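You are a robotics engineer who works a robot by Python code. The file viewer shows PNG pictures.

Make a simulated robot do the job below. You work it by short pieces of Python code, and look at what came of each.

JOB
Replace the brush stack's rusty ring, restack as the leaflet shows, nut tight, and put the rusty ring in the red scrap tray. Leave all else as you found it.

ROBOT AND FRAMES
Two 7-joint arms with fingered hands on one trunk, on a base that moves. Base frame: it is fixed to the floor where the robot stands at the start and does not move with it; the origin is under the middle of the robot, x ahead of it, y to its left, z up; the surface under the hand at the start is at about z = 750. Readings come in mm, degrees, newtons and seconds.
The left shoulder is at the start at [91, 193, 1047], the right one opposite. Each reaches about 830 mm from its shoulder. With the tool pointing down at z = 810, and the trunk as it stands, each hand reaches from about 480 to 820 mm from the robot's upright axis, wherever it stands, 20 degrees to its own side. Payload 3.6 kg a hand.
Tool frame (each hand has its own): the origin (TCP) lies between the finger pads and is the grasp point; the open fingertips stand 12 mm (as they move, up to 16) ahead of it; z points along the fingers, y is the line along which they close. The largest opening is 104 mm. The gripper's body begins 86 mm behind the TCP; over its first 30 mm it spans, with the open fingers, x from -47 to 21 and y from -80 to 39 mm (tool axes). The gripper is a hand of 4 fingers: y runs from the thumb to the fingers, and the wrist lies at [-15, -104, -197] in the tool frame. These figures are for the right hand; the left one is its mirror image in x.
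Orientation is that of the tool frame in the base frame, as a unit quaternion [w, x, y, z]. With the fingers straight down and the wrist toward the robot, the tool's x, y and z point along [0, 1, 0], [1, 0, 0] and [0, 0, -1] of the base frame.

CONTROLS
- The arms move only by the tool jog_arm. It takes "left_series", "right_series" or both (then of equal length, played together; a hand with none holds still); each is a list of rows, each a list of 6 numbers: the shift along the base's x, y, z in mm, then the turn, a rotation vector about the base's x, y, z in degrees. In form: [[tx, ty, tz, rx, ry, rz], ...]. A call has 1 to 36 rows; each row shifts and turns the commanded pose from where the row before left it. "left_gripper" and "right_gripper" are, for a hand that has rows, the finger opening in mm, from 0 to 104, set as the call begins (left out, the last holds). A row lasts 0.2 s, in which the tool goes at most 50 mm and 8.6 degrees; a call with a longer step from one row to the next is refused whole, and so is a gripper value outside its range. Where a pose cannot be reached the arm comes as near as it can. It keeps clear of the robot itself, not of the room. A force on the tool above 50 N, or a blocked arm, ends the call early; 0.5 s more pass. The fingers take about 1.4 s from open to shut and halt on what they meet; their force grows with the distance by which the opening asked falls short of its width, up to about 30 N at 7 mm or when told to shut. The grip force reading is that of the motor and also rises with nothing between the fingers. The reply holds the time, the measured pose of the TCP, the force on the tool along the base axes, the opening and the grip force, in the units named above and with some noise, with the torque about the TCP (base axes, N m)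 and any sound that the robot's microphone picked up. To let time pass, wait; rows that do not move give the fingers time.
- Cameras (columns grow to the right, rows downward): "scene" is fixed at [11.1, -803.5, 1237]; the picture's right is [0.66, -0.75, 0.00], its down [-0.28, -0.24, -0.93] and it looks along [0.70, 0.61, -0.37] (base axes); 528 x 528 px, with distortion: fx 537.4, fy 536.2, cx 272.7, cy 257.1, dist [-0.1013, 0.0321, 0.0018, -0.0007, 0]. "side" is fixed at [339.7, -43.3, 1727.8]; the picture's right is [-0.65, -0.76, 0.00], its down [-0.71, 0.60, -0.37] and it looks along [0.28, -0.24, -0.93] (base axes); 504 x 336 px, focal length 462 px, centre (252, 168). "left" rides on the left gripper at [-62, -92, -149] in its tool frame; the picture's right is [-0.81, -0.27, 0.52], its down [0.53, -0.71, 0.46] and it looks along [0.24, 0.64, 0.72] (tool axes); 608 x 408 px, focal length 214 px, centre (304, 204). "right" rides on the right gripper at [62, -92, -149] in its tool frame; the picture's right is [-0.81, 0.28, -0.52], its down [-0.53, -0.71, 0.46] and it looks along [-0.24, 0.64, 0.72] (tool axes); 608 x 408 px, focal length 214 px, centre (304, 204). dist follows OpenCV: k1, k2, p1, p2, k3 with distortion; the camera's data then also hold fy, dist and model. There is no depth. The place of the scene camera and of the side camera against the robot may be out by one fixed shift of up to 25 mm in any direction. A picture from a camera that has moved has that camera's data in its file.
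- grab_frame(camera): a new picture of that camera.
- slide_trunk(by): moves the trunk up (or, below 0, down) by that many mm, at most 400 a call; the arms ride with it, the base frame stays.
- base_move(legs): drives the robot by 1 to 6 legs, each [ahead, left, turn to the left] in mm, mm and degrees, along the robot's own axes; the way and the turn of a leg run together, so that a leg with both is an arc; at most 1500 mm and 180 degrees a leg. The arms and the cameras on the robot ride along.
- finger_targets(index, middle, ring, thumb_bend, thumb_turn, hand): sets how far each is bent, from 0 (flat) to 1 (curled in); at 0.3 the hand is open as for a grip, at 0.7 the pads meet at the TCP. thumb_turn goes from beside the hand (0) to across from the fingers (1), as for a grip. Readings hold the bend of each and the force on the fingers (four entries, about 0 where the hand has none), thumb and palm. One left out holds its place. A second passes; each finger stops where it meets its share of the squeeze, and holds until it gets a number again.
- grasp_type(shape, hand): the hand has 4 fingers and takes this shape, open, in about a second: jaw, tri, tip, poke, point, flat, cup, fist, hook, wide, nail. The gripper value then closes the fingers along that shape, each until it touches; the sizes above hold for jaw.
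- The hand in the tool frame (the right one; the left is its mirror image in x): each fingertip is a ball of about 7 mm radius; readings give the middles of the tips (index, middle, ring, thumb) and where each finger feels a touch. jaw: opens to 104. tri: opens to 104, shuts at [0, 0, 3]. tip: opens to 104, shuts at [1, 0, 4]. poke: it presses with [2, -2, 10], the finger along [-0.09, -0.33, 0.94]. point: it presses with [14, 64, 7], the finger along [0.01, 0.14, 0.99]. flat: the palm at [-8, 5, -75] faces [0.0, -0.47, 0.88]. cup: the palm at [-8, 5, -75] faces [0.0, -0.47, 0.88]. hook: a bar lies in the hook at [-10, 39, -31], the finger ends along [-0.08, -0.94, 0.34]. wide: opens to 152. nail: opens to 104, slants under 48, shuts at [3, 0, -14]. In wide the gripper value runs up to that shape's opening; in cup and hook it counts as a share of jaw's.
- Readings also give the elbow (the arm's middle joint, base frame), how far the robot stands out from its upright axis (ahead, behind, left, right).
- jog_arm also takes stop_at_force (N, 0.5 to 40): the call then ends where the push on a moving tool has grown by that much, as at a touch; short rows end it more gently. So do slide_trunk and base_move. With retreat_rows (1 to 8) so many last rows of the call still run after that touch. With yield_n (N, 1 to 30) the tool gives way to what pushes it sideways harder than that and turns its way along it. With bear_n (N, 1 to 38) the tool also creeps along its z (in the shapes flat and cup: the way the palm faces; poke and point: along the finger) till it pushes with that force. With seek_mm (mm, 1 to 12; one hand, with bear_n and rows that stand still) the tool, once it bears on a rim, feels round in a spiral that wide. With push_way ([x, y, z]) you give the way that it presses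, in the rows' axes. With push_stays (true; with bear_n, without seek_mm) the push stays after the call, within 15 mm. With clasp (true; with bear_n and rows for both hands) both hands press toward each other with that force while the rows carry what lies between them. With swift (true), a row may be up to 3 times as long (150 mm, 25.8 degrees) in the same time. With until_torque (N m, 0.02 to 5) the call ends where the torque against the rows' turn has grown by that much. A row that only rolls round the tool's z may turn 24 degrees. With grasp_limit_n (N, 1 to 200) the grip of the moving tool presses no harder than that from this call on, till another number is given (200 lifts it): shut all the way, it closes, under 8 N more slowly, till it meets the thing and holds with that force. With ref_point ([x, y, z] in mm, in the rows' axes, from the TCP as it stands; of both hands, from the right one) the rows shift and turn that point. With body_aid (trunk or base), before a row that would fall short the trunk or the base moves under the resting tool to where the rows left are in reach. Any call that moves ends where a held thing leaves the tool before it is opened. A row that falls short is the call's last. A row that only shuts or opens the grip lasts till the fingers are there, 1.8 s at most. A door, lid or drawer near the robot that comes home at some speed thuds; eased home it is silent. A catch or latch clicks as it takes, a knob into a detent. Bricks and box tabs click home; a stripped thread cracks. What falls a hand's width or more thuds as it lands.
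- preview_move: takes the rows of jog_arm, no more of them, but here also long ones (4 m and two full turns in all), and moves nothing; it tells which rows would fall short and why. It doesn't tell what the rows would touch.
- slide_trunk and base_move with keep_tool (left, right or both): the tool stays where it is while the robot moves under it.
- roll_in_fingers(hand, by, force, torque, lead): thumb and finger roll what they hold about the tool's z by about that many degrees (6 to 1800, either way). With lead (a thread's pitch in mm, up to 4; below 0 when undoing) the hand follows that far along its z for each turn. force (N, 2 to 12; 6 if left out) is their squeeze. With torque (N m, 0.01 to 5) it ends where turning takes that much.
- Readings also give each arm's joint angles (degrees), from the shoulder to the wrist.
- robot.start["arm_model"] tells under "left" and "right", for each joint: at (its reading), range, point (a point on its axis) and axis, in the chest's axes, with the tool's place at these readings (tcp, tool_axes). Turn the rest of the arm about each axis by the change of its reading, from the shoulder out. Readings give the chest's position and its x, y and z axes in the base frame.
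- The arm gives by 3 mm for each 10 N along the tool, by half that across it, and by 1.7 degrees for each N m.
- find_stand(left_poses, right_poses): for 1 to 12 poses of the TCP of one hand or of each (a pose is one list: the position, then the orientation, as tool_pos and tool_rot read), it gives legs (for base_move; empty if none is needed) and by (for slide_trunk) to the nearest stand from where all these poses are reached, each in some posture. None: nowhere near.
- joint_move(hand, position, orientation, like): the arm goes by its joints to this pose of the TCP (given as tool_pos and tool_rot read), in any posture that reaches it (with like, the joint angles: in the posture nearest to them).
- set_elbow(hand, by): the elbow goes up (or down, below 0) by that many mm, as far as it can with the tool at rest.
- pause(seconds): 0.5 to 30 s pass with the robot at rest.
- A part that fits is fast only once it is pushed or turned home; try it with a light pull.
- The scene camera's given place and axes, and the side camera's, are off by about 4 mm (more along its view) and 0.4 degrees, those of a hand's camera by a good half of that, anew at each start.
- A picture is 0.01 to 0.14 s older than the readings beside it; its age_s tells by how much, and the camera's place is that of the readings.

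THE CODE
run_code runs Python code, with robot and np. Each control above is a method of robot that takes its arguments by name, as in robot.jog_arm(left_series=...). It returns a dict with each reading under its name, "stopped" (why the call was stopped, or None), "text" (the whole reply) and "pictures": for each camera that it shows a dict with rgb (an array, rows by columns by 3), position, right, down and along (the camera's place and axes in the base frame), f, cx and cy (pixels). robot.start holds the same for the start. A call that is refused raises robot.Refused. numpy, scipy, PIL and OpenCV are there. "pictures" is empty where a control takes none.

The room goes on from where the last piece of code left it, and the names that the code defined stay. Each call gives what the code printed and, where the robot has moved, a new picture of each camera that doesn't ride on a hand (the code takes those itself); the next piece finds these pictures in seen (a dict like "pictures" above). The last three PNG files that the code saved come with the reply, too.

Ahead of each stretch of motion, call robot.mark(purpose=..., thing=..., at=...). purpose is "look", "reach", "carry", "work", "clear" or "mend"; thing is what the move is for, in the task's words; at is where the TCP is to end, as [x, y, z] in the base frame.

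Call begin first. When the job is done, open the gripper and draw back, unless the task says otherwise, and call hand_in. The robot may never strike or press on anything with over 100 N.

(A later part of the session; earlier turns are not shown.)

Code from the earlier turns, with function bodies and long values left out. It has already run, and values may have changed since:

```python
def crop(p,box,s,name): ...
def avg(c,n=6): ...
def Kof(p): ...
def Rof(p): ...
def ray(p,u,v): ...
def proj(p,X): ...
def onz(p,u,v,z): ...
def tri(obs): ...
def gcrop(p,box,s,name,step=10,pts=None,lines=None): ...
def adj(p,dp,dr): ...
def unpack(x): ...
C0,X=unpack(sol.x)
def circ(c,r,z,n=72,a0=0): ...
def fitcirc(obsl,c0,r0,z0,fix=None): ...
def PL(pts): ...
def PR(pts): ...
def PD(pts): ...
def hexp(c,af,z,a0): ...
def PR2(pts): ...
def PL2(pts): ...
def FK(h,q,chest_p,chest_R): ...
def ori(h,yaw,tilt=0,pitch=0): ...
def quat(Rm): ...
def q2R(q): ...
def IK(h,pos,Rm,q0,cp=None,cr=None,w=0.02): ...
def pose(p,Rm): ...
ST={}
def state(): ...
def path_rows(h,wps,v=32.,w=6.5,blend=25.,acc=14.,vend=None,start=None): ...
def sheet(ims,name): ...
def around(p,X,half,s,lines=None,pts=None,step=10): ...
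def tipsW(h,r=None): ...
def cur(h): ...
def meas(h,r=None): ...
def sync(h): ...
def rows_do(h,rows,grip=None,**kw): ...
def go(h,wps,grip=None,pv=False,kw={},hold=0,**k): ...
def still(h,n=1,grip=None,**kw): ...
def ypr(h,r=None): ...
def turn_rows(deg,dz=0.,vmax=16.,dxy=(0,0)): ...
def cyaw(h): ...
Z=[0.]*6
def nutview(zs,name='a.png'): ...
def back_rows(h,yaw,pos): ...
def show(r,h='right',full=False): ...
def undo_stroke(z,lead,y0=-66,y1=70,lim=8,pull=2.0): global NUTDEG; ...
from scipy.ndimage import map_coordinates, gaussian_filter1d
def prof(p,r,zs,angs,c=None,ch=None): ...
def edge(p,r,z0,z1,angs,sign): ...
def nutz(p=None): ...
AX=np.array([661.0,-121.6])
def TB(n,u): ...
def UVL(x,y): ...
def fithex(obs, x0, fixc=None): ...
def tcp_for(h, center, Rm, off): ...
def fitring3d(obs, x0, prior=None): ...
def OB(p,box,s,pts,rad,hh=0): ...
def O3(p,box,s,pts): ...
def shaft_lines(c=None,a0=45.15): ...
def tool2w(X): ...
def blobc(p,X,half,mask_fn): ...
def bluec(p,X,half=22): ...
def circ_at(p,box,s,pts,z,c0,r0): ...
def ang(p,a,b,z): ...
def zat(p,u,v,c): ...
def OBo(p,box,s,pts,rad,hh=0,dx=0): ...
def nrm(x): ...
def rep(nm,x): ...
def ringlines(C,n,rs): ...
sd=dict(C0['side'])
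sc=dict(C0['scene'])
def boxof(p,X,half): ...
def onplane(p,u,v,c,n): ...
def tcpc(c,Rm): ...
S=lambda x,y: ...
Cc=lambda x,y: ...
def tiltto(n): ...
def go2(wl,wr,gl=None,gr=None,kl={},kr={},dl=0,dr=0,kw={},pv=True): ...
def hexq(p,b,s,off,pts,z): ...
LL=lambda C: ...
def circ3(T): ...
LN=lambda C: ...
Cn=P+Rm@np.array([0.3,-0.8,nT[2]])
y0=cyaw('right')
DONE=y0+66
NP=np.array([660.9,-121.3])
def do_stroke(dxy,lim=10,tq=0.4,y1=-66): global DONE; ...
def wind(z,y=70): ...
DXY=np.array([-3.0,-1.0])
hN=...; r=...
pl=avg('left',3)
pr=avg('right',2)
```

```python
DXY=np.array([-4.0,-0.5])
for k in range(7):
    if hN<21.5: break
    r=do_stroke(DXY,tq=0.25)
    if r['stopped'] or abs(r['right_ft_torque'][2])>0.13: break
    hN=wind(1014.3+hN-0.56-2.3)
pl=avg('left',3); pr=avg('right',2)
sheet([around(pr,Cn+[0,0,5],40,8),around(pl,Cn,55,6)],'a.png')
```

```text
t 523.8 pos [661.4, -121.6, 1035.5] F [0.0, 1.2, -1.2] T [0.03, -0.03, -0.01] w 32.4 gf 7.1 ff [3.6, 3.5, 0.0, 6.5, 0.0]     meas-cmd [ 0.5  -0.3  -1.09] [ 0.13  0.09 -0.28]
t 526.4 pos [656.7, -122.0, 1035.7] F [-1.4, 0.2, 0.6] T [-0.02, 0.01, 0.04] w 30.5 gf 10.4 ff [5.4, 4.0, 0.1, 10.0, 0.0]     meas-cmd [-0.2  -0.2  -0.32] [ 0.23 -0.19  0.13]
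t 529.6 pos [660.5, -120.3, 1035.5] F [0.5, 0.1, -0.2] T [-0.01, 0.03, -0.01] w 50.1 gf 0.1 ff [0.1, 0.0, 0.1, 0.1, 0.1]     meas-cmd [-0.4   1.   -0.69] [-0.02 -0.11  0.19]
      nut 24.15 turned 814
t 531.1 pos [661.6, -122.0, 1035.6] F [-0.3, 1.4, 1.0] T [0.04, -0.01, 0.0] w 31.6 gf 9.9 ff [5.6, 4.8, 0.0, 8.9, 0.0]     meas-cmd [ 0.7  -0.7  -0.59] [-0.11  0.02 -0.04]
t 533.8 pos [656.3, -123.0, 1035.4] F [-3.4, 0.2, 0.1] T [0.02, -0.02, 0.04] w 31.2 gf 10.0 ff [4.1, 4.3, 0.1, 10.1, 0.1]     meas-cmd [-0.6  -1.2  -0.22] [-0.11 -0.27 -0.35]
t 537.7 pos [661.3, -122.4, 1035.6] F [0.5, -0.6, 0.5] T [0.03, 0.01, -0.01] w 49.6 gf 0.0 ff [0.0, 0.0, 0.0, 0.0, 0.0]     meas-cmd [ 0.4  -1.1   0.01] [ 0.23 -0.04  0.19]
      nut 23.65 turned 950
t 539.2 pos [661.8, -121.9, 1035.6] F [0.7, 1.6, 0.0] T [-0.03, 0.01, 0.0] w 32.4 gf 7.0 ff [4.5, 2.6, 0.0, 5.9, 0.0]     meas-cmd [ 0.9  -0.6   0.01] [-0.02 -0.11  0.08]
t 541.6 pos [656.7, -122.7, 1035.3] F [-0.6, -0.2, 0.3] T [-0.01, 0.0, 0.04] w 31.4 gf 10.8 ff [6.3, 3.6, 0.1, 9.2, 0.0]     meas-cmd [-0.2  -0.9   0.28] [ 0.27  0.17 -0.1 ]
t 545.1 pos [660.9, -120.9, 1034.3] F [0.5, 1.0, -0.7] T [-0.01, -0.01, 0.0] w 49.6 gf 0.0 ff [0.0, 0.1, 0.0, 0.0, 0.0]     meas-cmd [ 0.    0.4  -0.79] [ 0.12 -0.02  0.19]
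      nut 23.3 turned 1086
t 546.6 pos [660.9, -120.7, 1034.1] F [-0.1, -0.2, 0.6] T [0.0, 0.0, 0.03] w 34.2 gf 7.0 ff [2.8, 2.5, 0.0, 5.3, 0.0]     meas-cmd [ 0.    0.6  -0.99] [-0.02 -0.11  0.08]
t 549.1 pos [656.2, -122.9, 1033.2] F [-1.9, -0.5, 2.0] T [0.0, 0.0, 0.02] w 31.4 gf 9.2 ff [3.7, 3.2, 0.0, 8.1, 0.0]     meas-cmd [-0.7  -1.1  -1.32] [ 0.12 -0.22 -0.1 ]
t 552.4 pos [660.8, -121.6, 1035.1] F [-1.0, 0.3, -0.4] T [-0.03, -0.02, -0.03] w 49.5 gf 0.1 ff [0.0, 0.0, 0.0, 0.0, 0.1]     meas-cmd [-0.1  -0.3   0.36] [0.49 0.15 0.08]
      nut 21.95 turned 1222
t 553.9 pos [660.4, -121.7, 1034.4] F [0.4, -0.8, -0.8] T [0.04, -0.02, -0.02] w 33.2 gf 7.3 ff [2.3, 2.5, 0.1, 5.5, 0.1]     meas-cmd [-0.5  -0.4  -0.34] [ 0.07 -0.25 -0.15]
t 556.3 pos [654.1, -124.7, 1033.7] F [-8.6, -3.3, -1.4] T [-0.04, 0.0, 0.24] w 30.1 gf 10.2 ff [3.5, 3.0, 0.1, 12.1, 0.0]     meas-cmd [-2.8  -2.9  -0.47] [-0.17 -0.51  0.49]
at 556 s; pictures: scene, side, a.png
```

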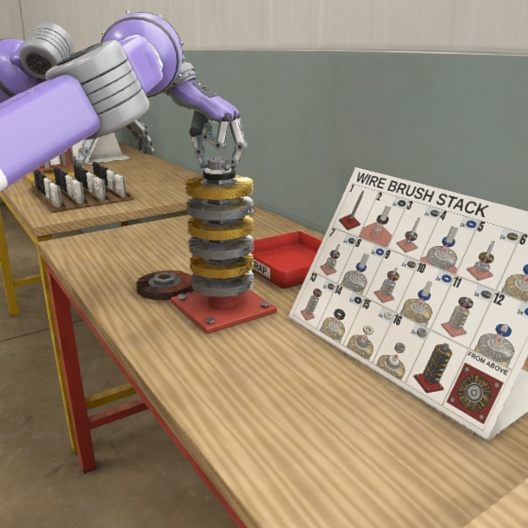

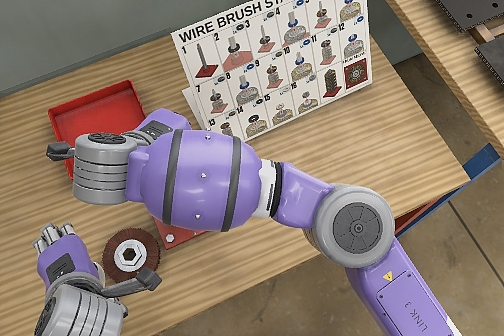

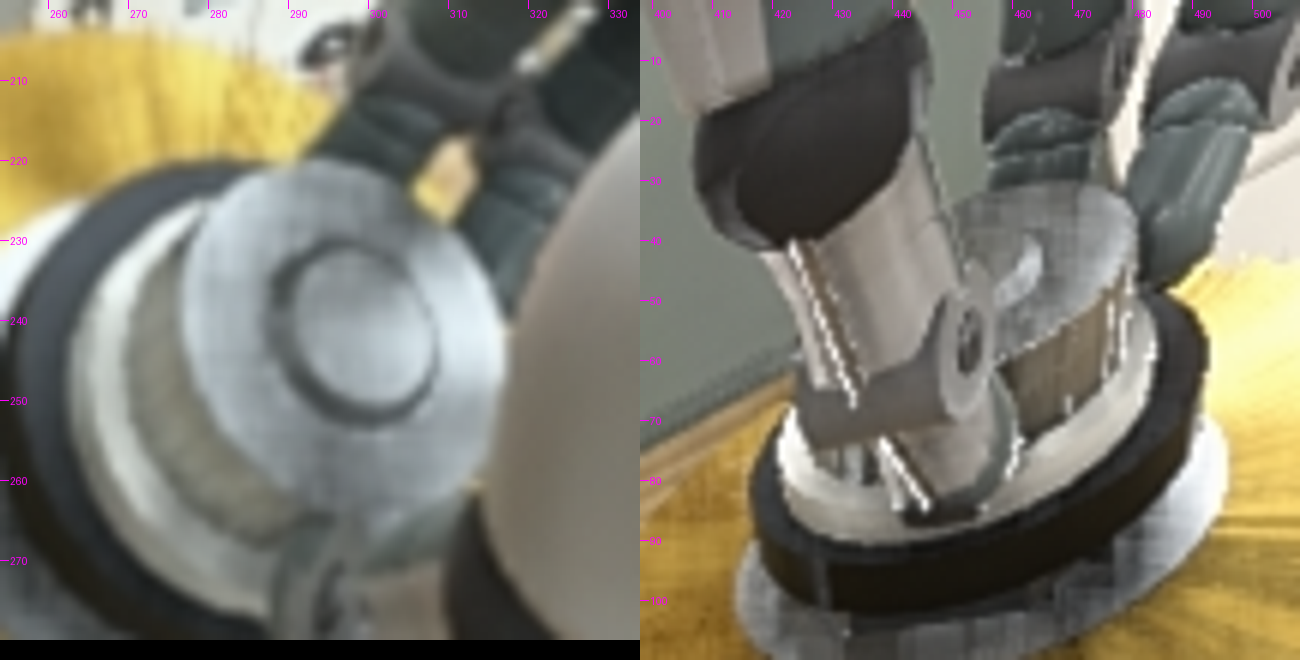

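```python
hN=wind(1033.8)
pl=avg('left',8); pr=avg('right',4); sc['rgb']=avg('scene',4)['rgb']
print(nutz(pl),nutz())
prT0=pr; plT0=pl
sheet([around(pr,Cn+[0,0,5],40,8),around(pl,Cn,55,6),around(sc,Cn,28,11)],'a.png')
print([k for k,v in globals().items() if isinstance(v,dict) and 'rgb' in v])
print(robot.start['pictures'].keys())
```

```text
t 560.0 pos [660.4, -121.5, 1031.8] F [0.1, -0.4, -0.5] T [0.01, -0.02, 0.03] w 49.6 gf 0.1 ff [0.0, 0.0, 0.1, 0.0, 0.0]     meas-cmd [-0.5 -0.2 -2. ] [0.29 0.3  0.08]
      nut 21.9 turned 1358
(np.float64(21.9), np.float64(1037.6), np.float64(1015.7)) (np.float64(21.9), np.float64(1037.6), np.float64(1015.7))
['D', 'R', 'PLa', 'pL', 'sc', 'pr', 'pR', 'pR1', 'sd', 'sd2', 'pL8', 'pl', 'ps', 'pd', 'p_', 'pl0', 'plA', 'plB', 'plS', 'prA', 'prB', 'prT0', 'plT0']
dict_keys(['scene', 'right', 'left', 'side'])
at 560 s; pictures: scene, side, a.png
```

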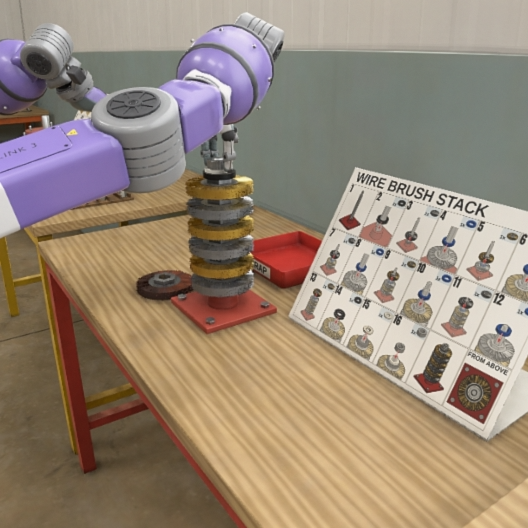

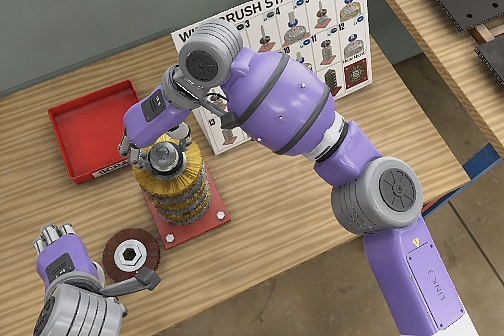

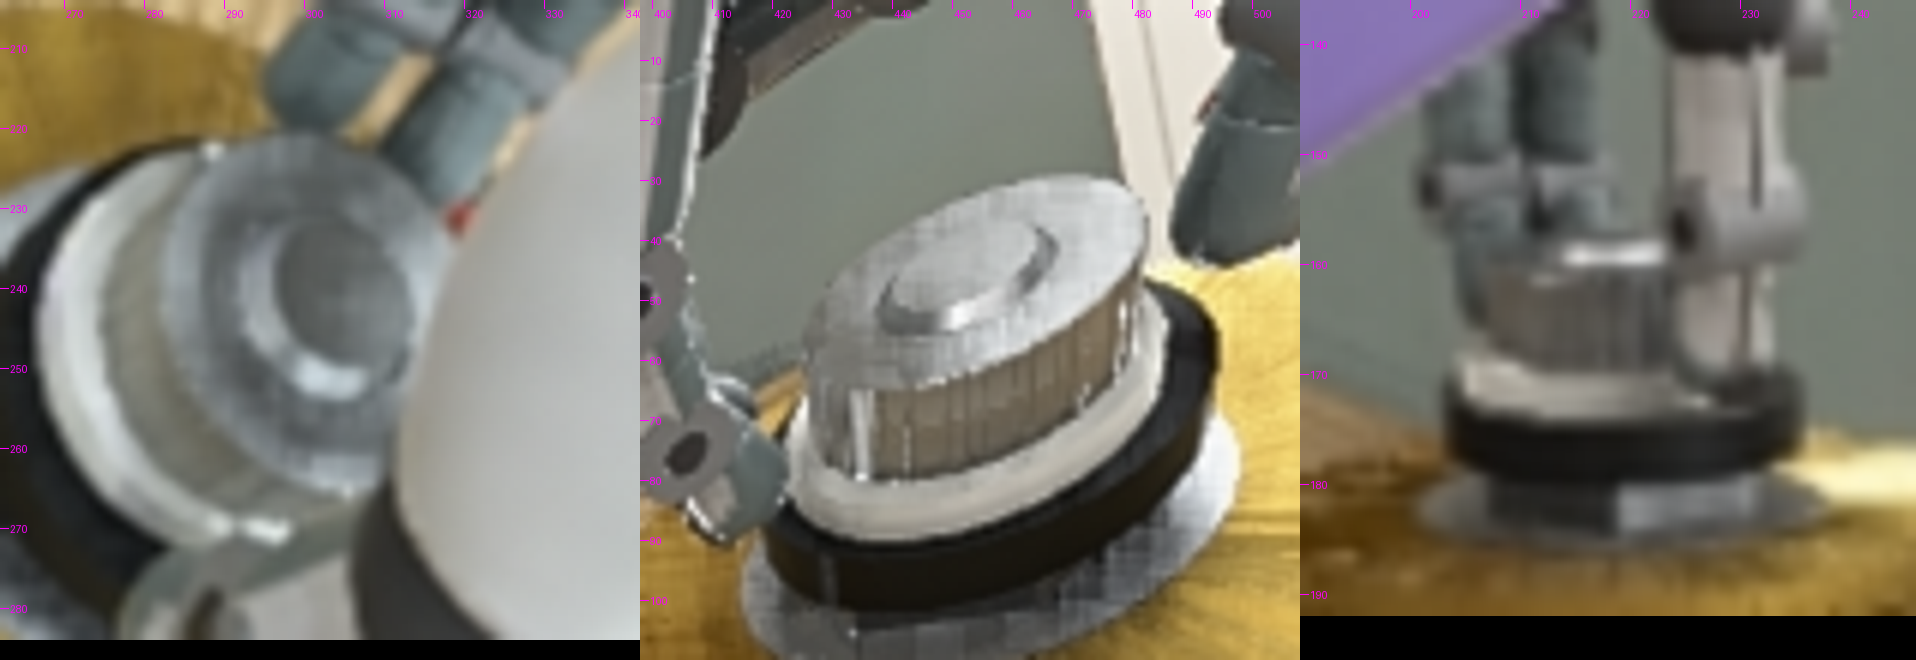

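```python
p0=robot.start['pictures']['left']
print(p0['position'],pl['position'],nutz(p0))
X=[660,-119,1022]
sheet([around(p0,X,48,9),around(pl,X,48,9)],'a.png')
import matplotlib
```

```text
[ 485.6    8.4 1173.5] [ 485.2    5.9 1172.6] (np.float64(20.75), np.float64(1035.45), np.float64(1014.7))
Traceback (most recent call last):
  File "code135", line 5, in <module>
    import matplotlib
ModuleNotFoundError: No module named 'matplotlib'
at 560 s; pictures: a.png
```

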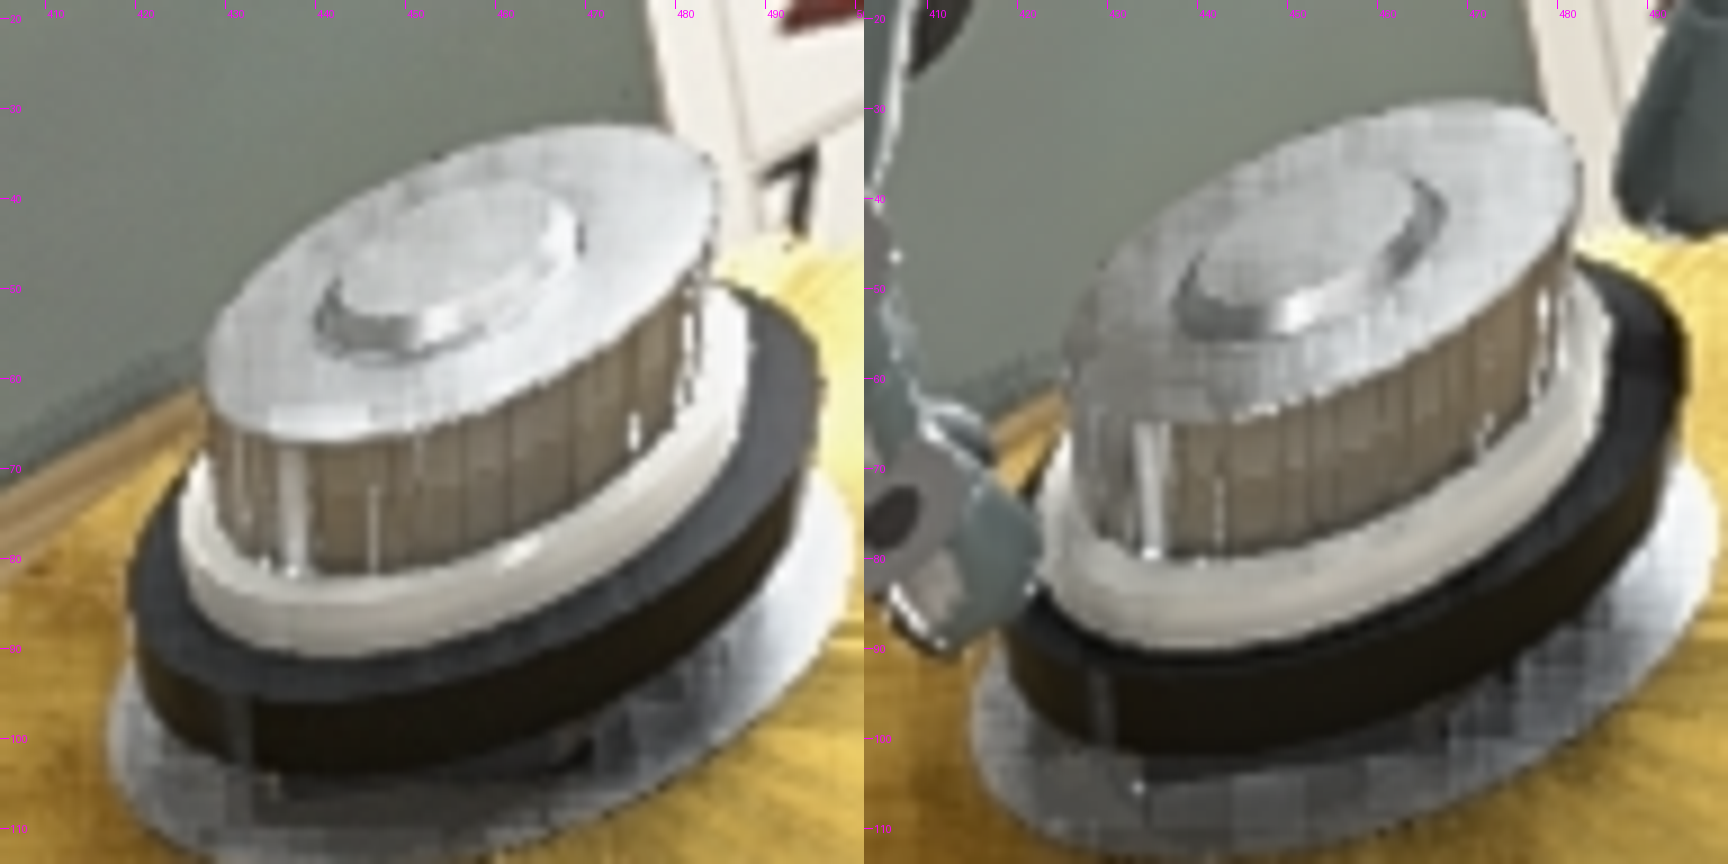

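```python
p0=robot.start['pictures']['left']
angs=np.arange(135,185,2)
for nm,p_ in (('start',p0),('now',pl)):
    print(nm,'washer bottom',edge(p_,23,1009,1017,angs,1),'collar bottom',edge(p_,28.5,999,1009,angs,-1),'nut bottom',edge(p_,19.7,1017.5,1028,angs,-1),'nut top',edge(p_,19.7,1032,1060,angs,1))
s0=dict(C0['scene']); s0['rgb']=robot.start['pictures']['scene']['rgb']
sheet([around(s0,[660,-121,930],80,5),around(sc,[660,-121,930],80,5)],'b.png')
```

```text
start washer bottom 1014.6999999999948 collar bottom 1004.499999999995 nut bottom 1020.6499999999971 nut top 1035.4499999999969
now washer bottom 1015.6999999999939 collar bottom 1007.1499999999926 nut bottom 1022.7999999999952 nut top 1037.599999999995
at 560 s; pictures: b.png
```

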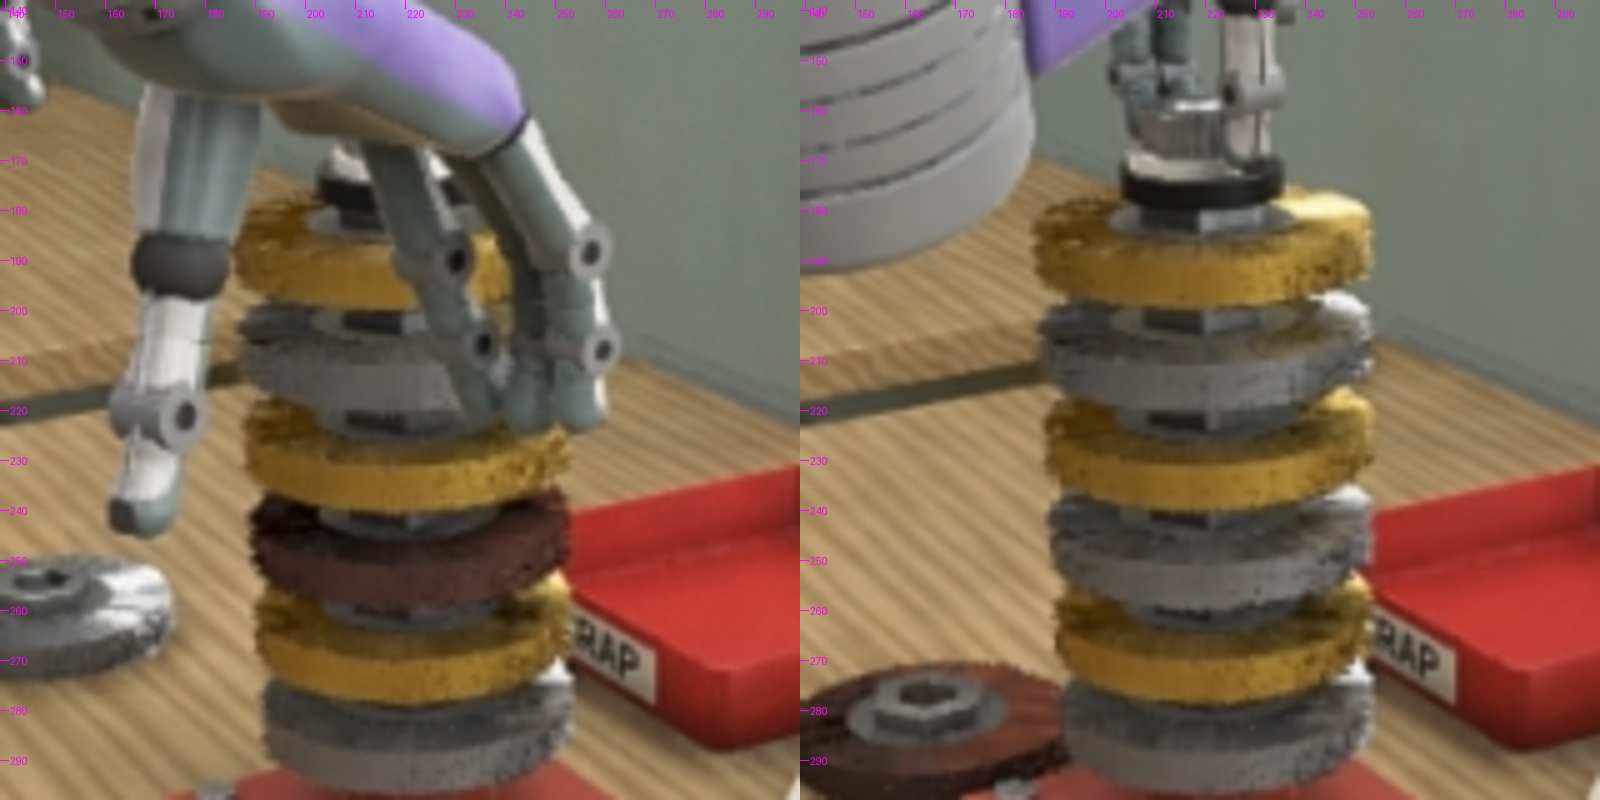

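```python
robot.mark(purpose='work',thing='nut',at=[657,-122,1034])
r=rows_do('right',[[0,0,1.2,0,0,0],Z,Z,Z,Z],grip=0,grasp_limit_n=200)
if r['right_gripper_force']<24: r=still('right',3,grip=0)
y0=cyaw('right')
r=rows_do('right',turn_rows(-66-y0,-0.5,8,dxy=(-4,-0.5)),until_torque=0.6); DONE+=y0-cyaw('right')
print(cyaw('right'),DONE); print(r['right_fingertips'])
pl=avg('left',3); pr=avg('right',2)
sheet([around(pr,Cn+[0,0,5],40,8),around(pl,X,48,7)],'a.png')
```

```text
t 561.4 pos [661.1, -121.2, 1034.2] F [-1.4, -1.1, 0.1] T [0.1, -0.07, 0.07] w 28.8 gf 29.9 ff [12.5, 14.6, 0.1, 28.1, 0.0]     meas-cmd [ 0.2  0.1 -0.8] [0.15 0.21 0.08]
t 563.8 pos [656.9, -118.8, 1033.6] F [-3.2, 0.1, 0.8] T [0.03, 0.01, 0.65] w 25.0 gf 29.8 ff [22.3, 15.2, 0.0, 31.8, 0.1] ['stopped in row 8 (right hand): the torque grew by the amount asked; the commanded pose is now the measured one']    meas-cmd [0. 0. 0.] [0. 0. 0.]
27.5797477197681 1400.4069453912798
[[10.0, 19.8, 4.7], [-10.9, 23.1, 4.3], [-24.8, -4.1, -65.2], [-5.6, -23.1, 3.6]]
at 564 s; pictures: scene, side, a.png
```

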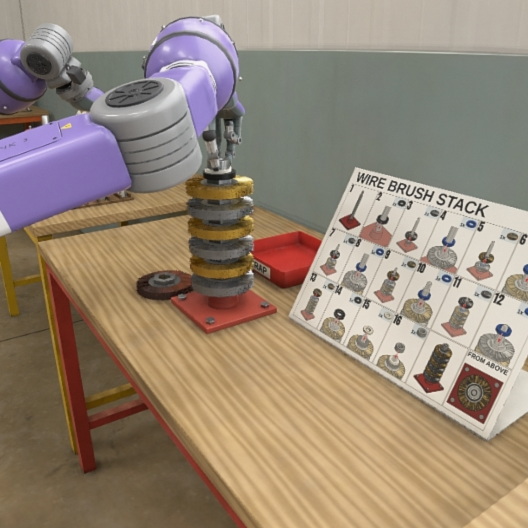

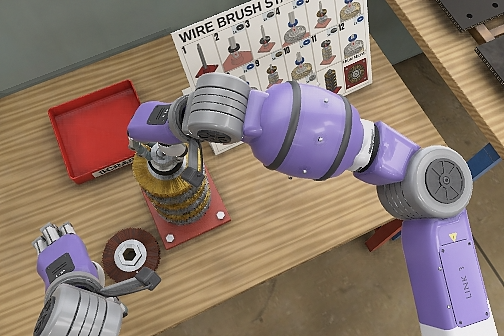

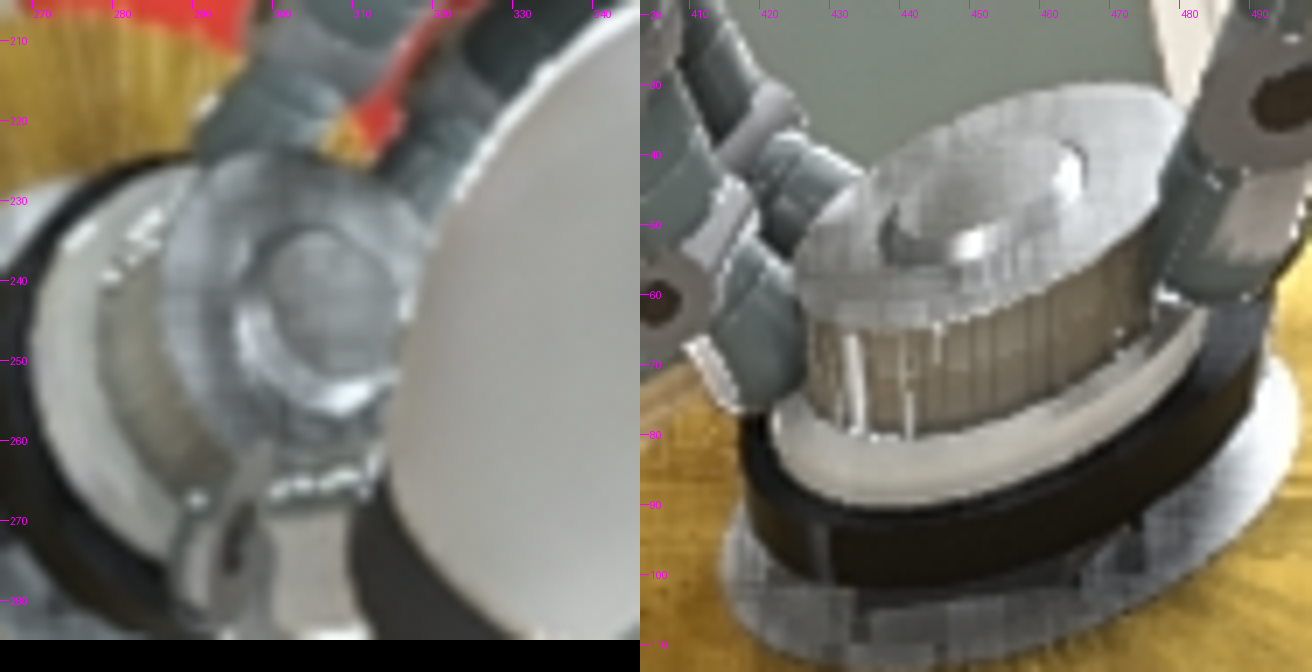

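```python
pl=avg('left',10); sc['rgb']=avg('scene',12)['rgb']; sd['rgb']=avg('side',8)['rgb']
for nm,p_ in (('start',p0),('before',plT0),('now',pl)):
    out=[]
    for a0,a1 in ((115,140),(140,165),(165,190)):
        an=np.arange(a0,a1,1.)
        wb=edge(p_,23,1009,1018,an,1); nb=edge(p_,19.7,1017.5,1028,an,-1); nt=edge(p_,19.7,1032,1060,an,1)
        out.append((round(wb,2),round(nb-wb,2),round(nt-wb,2)))
    print(nm,out)
# scene: vertical profiles on left part of the stack, start vs now
def vprof(p_,u0,u1,v0,v1,fn):
    im=p_['rgb'][v0:v1,u0:u1].astype(float); return fn(im).mean(1)
from scipy.ndimage import shift as ndshift
def reg(u0,u1,v0,v1):
    fn=lambda im:(im[...,0]-im[...,2])/(im.sum(2)+30)
    a=vprof(s0,u0,u1,v0,v1,fn); b=vprof(sc,u0,u1,v0,v1,fn); a=np.gradient(a); b=np.gradient(b)
    ss=np.arange(-2,2,0.02); c=[np.corrcoef(a[2:-2],ndshift(b,s,order=3,mode='nearest')[2:-2])[0,1] for s in ss]; return round(ss[np.argmax(c)],2),round(max(c),2)
print('up px: top ring',reg(192,210,192,206),'brass9',reg(192,225,230,246),'brass5',reg(195,240,270,286))
sheet([gcrop(s0,(195,150,245,200),17,None),gcrop(sc,(195,150,245,200),17,None)],'a.png')
s1=dict(C0['side']); s1['rgb']=robot.start['pictures']['side']['rgb']
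sheet([around(s1,[662,-122,1020],24,17),around(sd,[662,-122,1020],24,17)],'b.png')
sheet([around(p0,X,48,9),around(pl,X,48,9)],'c.png')
```

```text
start [(np.float64(1014.3), np.float64(6.2), np.float64(21.05)), (np.float64(1014.7), np.float64(5.85), np.float64(20.7)), (np.float64(1014.95), np.float64(6.0), np.float64(20.6))]
before [(np.float64(1015.15), np.float64(7.4), np.float64(21.75)), (np.float64(1015.65), np.float64(7.05), np.float64(21.85)), (np.float64(1016.15), np.float64(7.0), np.float64(21.75))]
now [(np.float64(1015.1), np.float64(7.15), np.float64(21.7)), (np.float64(1015.6), np.float64(6.95), np.float64(21.5)), (np.float64(1016.2), np.float64(7.0), np.float64(21.65))]
up px: top ring (np.float64(0.34), np.float64(1.0)) brass9 (np.float64(0.54), np.float64(0.96)) brass5 (np.float64(0.02), np.float64(1.0))
at 564 s; pictures: a.png, b.png, c.png
```

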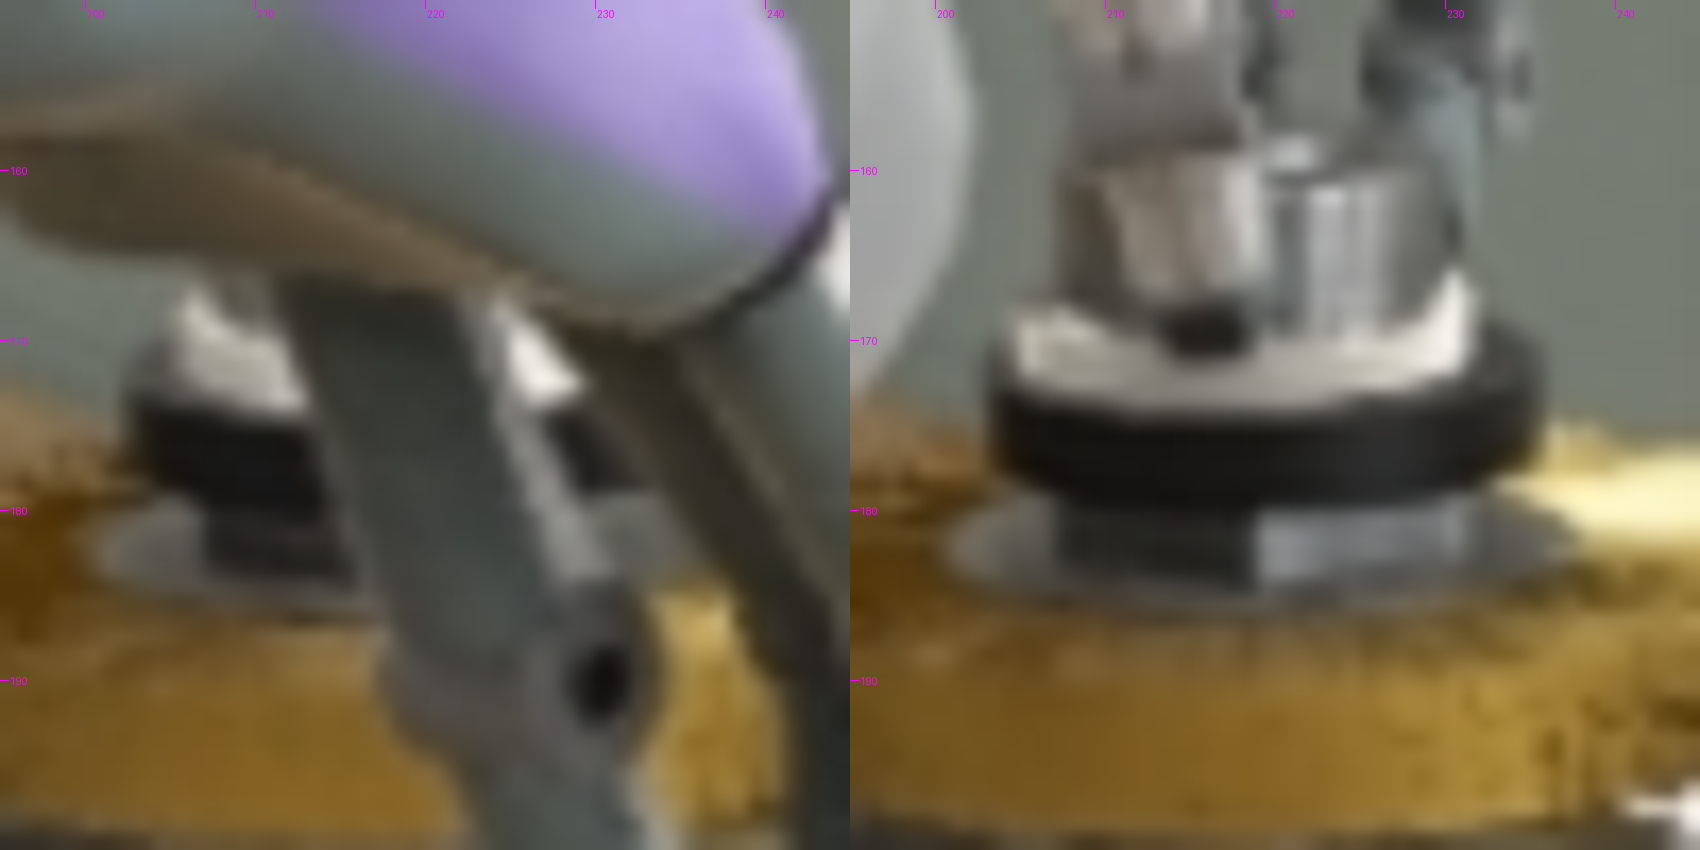

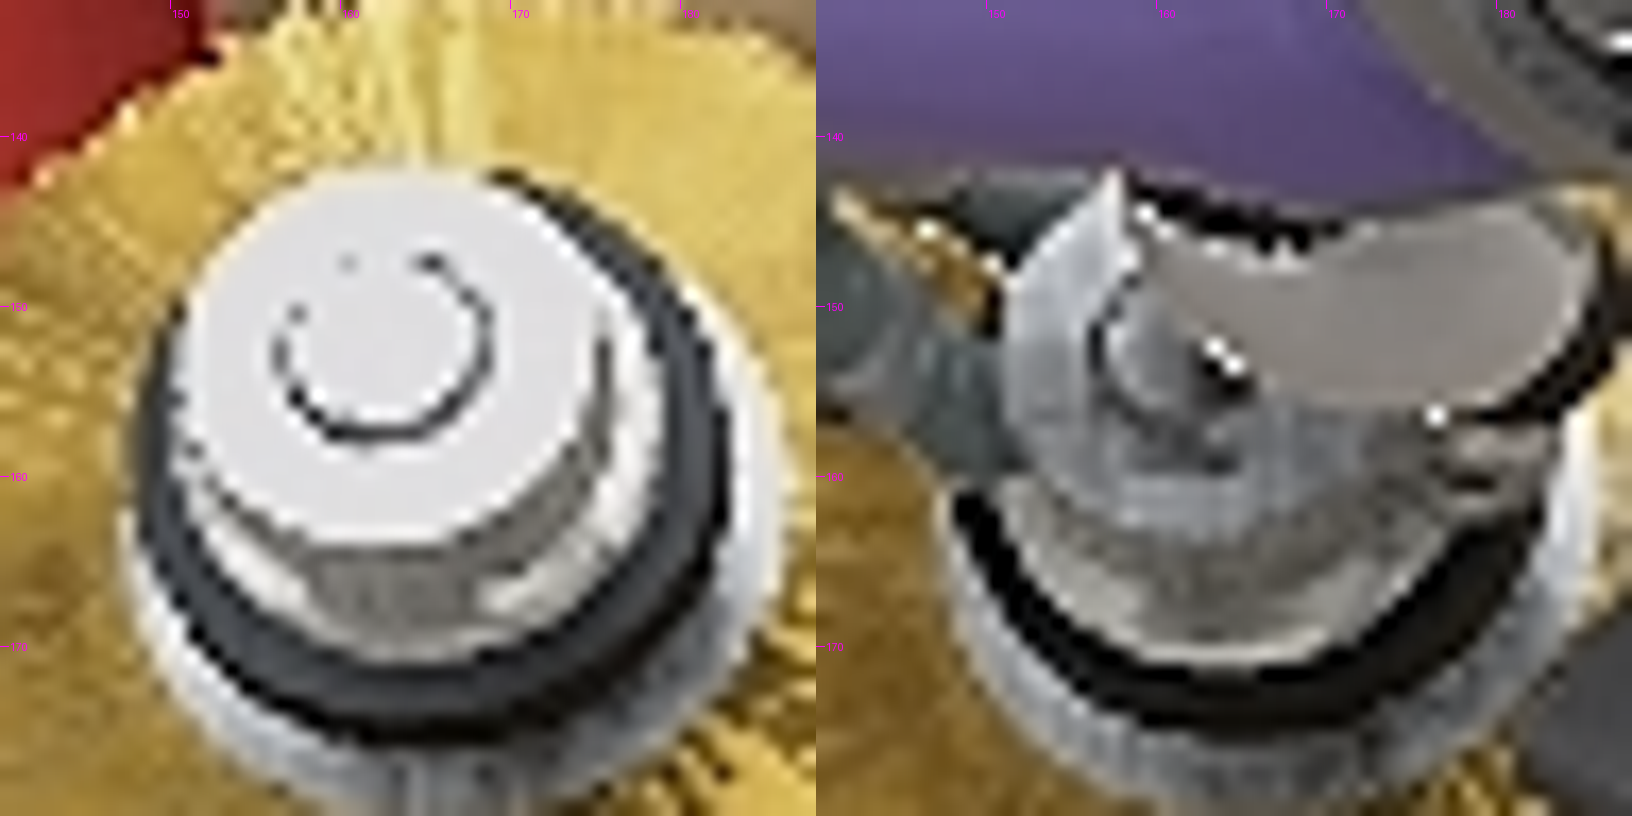

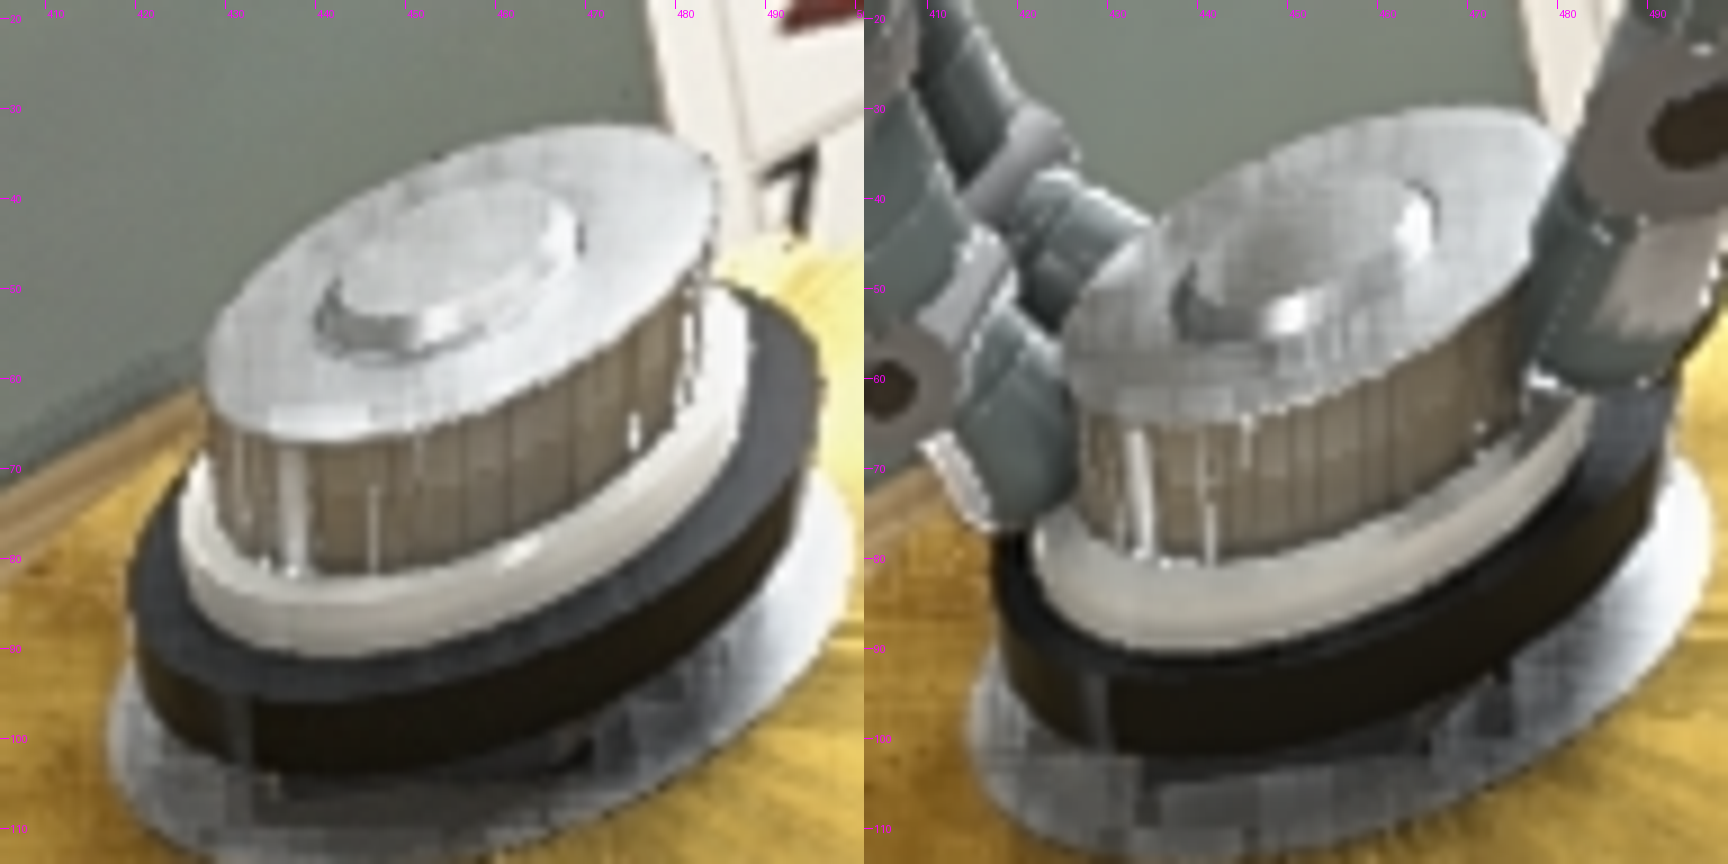

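```python
import linecache
def edgev(p_,u0,u1,v0,v1,fn,sign):
    im=p_['rgb'][v0:v1,u0:u1].astype(float); a=fn(im).mean(1)
    from scipy.interpolate import CubicSpline
    cs=CubicSpline(np.arange(v0,v1),a); vv=np.arange(v0+1,v1-2,0.02); d=sign*cs(vv,1); return round(vv[np.argmax(d)],2)
lum=lambda im:im.mean(2); yel=lambda im:(im[...,0]-im[...,2])
s00=dict(C0['scene']); 
for nm,a in [('collar bottom',(208,213,176,184,lum,1)),('washer bottom',(208,212,171,178,lum,-1)),('top disc edge',(205,214,182,190,yel,1)),('top rim bottom',(198,212,195,203,yel,-1)),('steel11 rim bottom',(200,222,214,223,lum,-1)),('brass9 disc edge',(210,224,221,229,yel,1)),('brass9 rim bottom',(205,228,235,243,yel,-1)),('ring7 rim bottom',(207,230,255,263,lum,-1)),('brass5 disc',(212,226,260,268,yel,1)),('brass5 rim bottom',(207,230,275,283,yel,-1))]:
    e0,e1=edgev(s0,*a),edgev(sc,*a); print(nm,e0,e1,'higher by mm',round((e0-e1)*1.8,2))
sheet([gcrop(s0,(182,170,258,300),7,None),gcrop(sc,(182,170,258,300),7,None)],'a.png')
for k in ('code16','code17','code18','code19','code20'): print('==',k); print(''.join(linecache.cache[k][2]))
```

```text
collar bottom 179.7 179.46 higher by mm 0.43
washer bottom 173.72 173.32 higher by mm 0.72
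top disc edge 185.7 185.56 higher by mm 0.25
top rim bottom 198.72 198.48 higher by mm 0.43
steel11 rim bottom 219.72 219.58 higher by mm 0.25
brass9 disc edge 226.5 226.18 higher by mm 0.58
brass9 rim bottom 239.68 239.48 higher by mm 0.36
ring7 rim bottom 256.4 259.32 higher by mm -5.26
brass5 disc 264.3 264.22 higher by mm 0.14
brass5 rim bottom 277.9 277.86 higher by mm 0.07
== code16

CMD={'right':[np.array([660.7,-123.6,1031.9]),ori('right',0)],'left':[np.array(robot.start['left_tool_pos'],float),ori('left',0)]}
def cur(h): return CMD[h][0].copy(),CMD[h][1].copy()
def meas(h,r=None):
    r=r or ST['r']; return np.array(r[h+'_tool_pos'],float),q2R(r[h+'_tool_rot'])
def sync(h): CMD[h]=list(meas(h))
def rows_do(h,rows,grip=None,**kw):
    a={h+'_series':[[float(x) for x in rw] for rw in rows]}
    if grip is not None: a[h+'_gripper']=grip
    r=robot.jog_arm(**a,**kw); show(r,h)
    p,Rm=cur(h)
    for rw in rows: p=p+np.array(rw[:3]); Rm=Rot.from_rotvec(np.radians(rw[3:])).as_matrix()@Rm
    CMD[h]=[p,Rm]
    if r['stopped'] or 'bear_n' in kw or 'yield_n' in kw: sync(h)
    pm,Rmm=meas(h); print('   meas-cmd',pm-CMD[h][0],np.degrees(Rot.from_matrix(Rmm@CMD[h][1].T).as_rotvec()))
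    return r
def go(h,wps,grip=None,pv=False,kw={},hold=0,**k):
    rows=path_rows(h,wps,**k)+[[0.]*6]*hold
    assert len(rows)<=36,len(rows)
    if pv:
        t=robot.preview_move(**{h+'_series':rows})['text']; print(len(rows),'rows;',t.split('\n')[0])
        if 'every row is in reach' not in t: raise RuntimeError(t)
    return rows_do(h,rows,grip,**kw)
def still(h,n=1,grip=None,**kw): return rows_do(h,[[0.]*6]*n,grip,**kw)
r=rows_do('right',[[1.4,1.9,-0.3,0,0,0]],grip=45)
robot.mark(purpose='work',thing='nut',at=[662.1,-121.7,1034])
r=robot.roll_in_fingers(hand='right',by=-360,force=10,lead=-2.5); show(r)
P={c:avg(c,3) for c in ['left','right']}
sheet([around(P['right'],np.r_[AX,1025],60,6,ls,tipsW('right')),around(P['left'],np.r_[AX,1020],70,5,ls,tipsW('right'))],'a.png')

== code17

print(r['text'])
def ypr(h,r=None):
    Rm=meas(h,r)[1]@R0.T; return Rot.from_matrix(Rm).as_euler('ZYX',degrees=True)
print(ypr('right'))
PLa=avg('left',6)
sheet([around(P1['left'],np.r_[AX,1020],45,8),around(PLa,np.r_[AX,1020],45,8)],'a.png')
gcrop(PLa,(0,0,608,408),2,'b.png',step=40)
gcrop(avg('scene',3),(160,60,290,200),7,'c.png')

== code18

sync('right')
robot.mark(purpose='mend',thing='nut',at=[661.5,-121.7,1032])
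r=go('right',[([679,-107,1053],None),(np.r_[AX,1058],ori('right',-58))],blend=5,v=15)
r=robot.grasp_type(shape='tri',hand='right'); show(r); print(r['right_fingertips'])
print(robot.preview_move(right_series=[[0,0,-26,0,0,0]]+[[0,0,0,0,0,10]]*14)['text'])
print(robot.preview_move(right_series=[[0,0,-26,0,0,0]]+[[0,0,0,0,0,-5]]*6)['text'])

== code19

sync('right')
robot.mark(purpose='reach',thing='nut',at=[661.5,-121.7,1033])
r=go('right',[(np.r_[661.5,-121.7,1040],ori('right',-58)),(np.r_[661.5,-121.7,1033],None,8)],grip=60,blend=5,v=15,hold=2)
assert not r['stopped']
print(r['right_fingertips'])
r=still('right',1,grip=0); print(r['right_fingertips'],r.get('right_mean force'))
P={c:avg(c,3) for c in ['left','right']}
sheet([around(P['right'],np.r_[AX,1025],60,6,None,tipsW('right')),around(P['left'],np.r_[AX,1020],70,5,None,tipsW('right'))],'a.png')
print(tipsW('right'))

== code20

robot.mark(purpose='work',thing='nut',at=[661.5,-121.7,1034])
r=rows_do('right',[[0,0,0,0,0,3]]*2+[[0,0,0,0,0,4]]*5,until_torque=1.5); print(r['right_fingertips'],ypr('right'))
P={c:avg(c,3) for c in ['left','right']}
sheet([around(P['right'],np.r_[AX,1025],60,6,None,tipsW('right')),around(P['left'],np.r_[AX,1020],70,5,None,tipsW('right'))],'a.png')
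at 564 s; pictures: a.png
```

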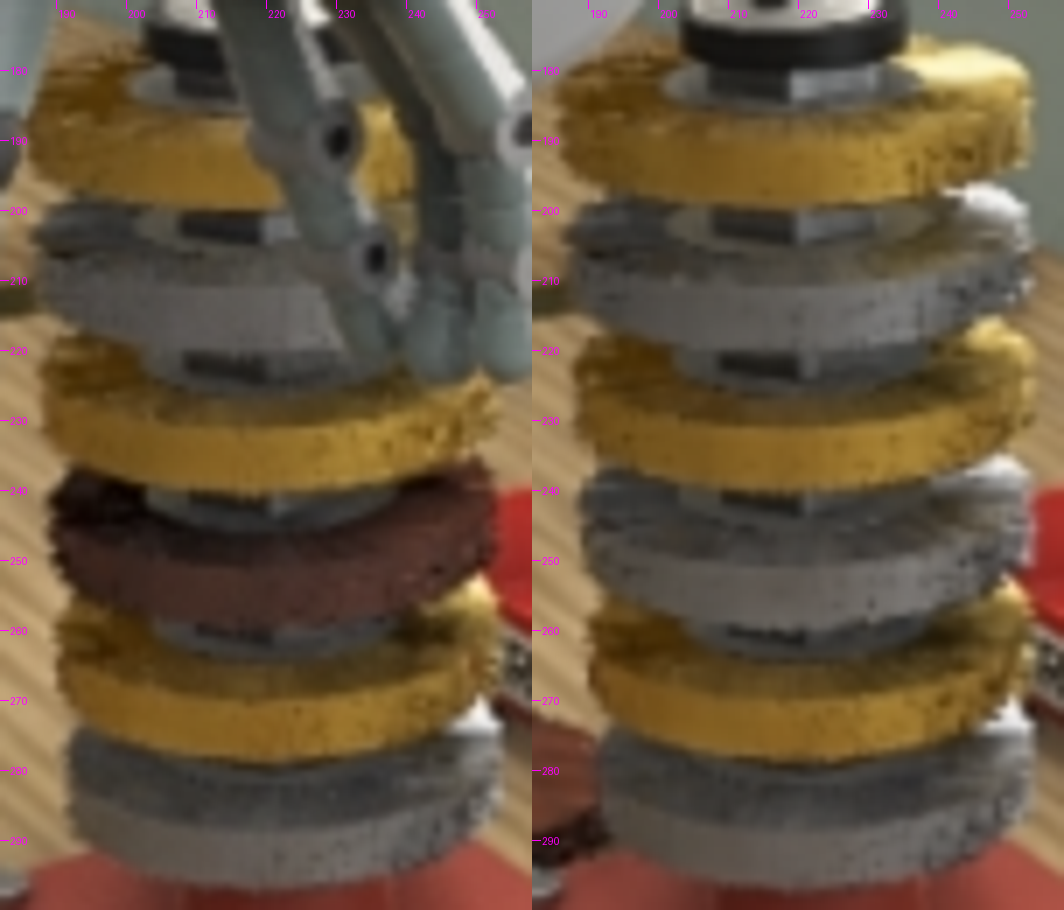

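```python
plT1=pl
r=rows_do('right',[[0,0,0,0,0,-2.5]]*6,until_torque=0.22)
print(cyaw('right'),r['right_fingertips']); print([l for l in r['text'].split('\n') if 'sound' in l or 'microphone' in l])
pl=avg('left',8)
def facet(p_,z=1029.5):
    an=np.arange(120,200,0.25); g=p_['rgb'].astype(float).mean(2); out=[]
    for zz in (z-3,z,z+3):
        X_=np.c_[AX[0]+19.7*np.cos(np.radians(an)),AX[1]+19.7*np.sin(np.radians(an)),np.full(len(an),zz)]; uv=proj(p_,X_); out.append(map_coordinates(g,[uv[:,1]-.5,uv[:,0]-.5],order=3))
    return np.mean(out,0)
sheet([gcrop(plT1,(420,45,490,95),12,None),gcrop(pl,(420,45,490,95),12,None)],'a.png')
print(nutz(pl))
```

```text
t 565.0 pos [655.9, -118.4, 1033.8] F [-2.2, 0.2, 1.0] T [0.03, -0.04, 0.64] w 25.2 gf 29.8 ff [21.7, 15.6, 0.1, 32.4, 0.1] ['stopped in row 4 (right hand): the torque grew by the amount asked; the commanded pose is now the measured one']    meas-cmd [0. 0. 0.] [0. 0. 0.]
23.91818939539413 [[10.0, 19.8, 4.7], [-11.1, 23.7, 4.2], [-24.8, -4.1, -65.2], [-5.6, -23.1, 3.6]]
[]
(np.float64(21.5), np.float64(1037.3), np.float64(1015.8))
at 565 s; pictures: scene, side, a.png
```

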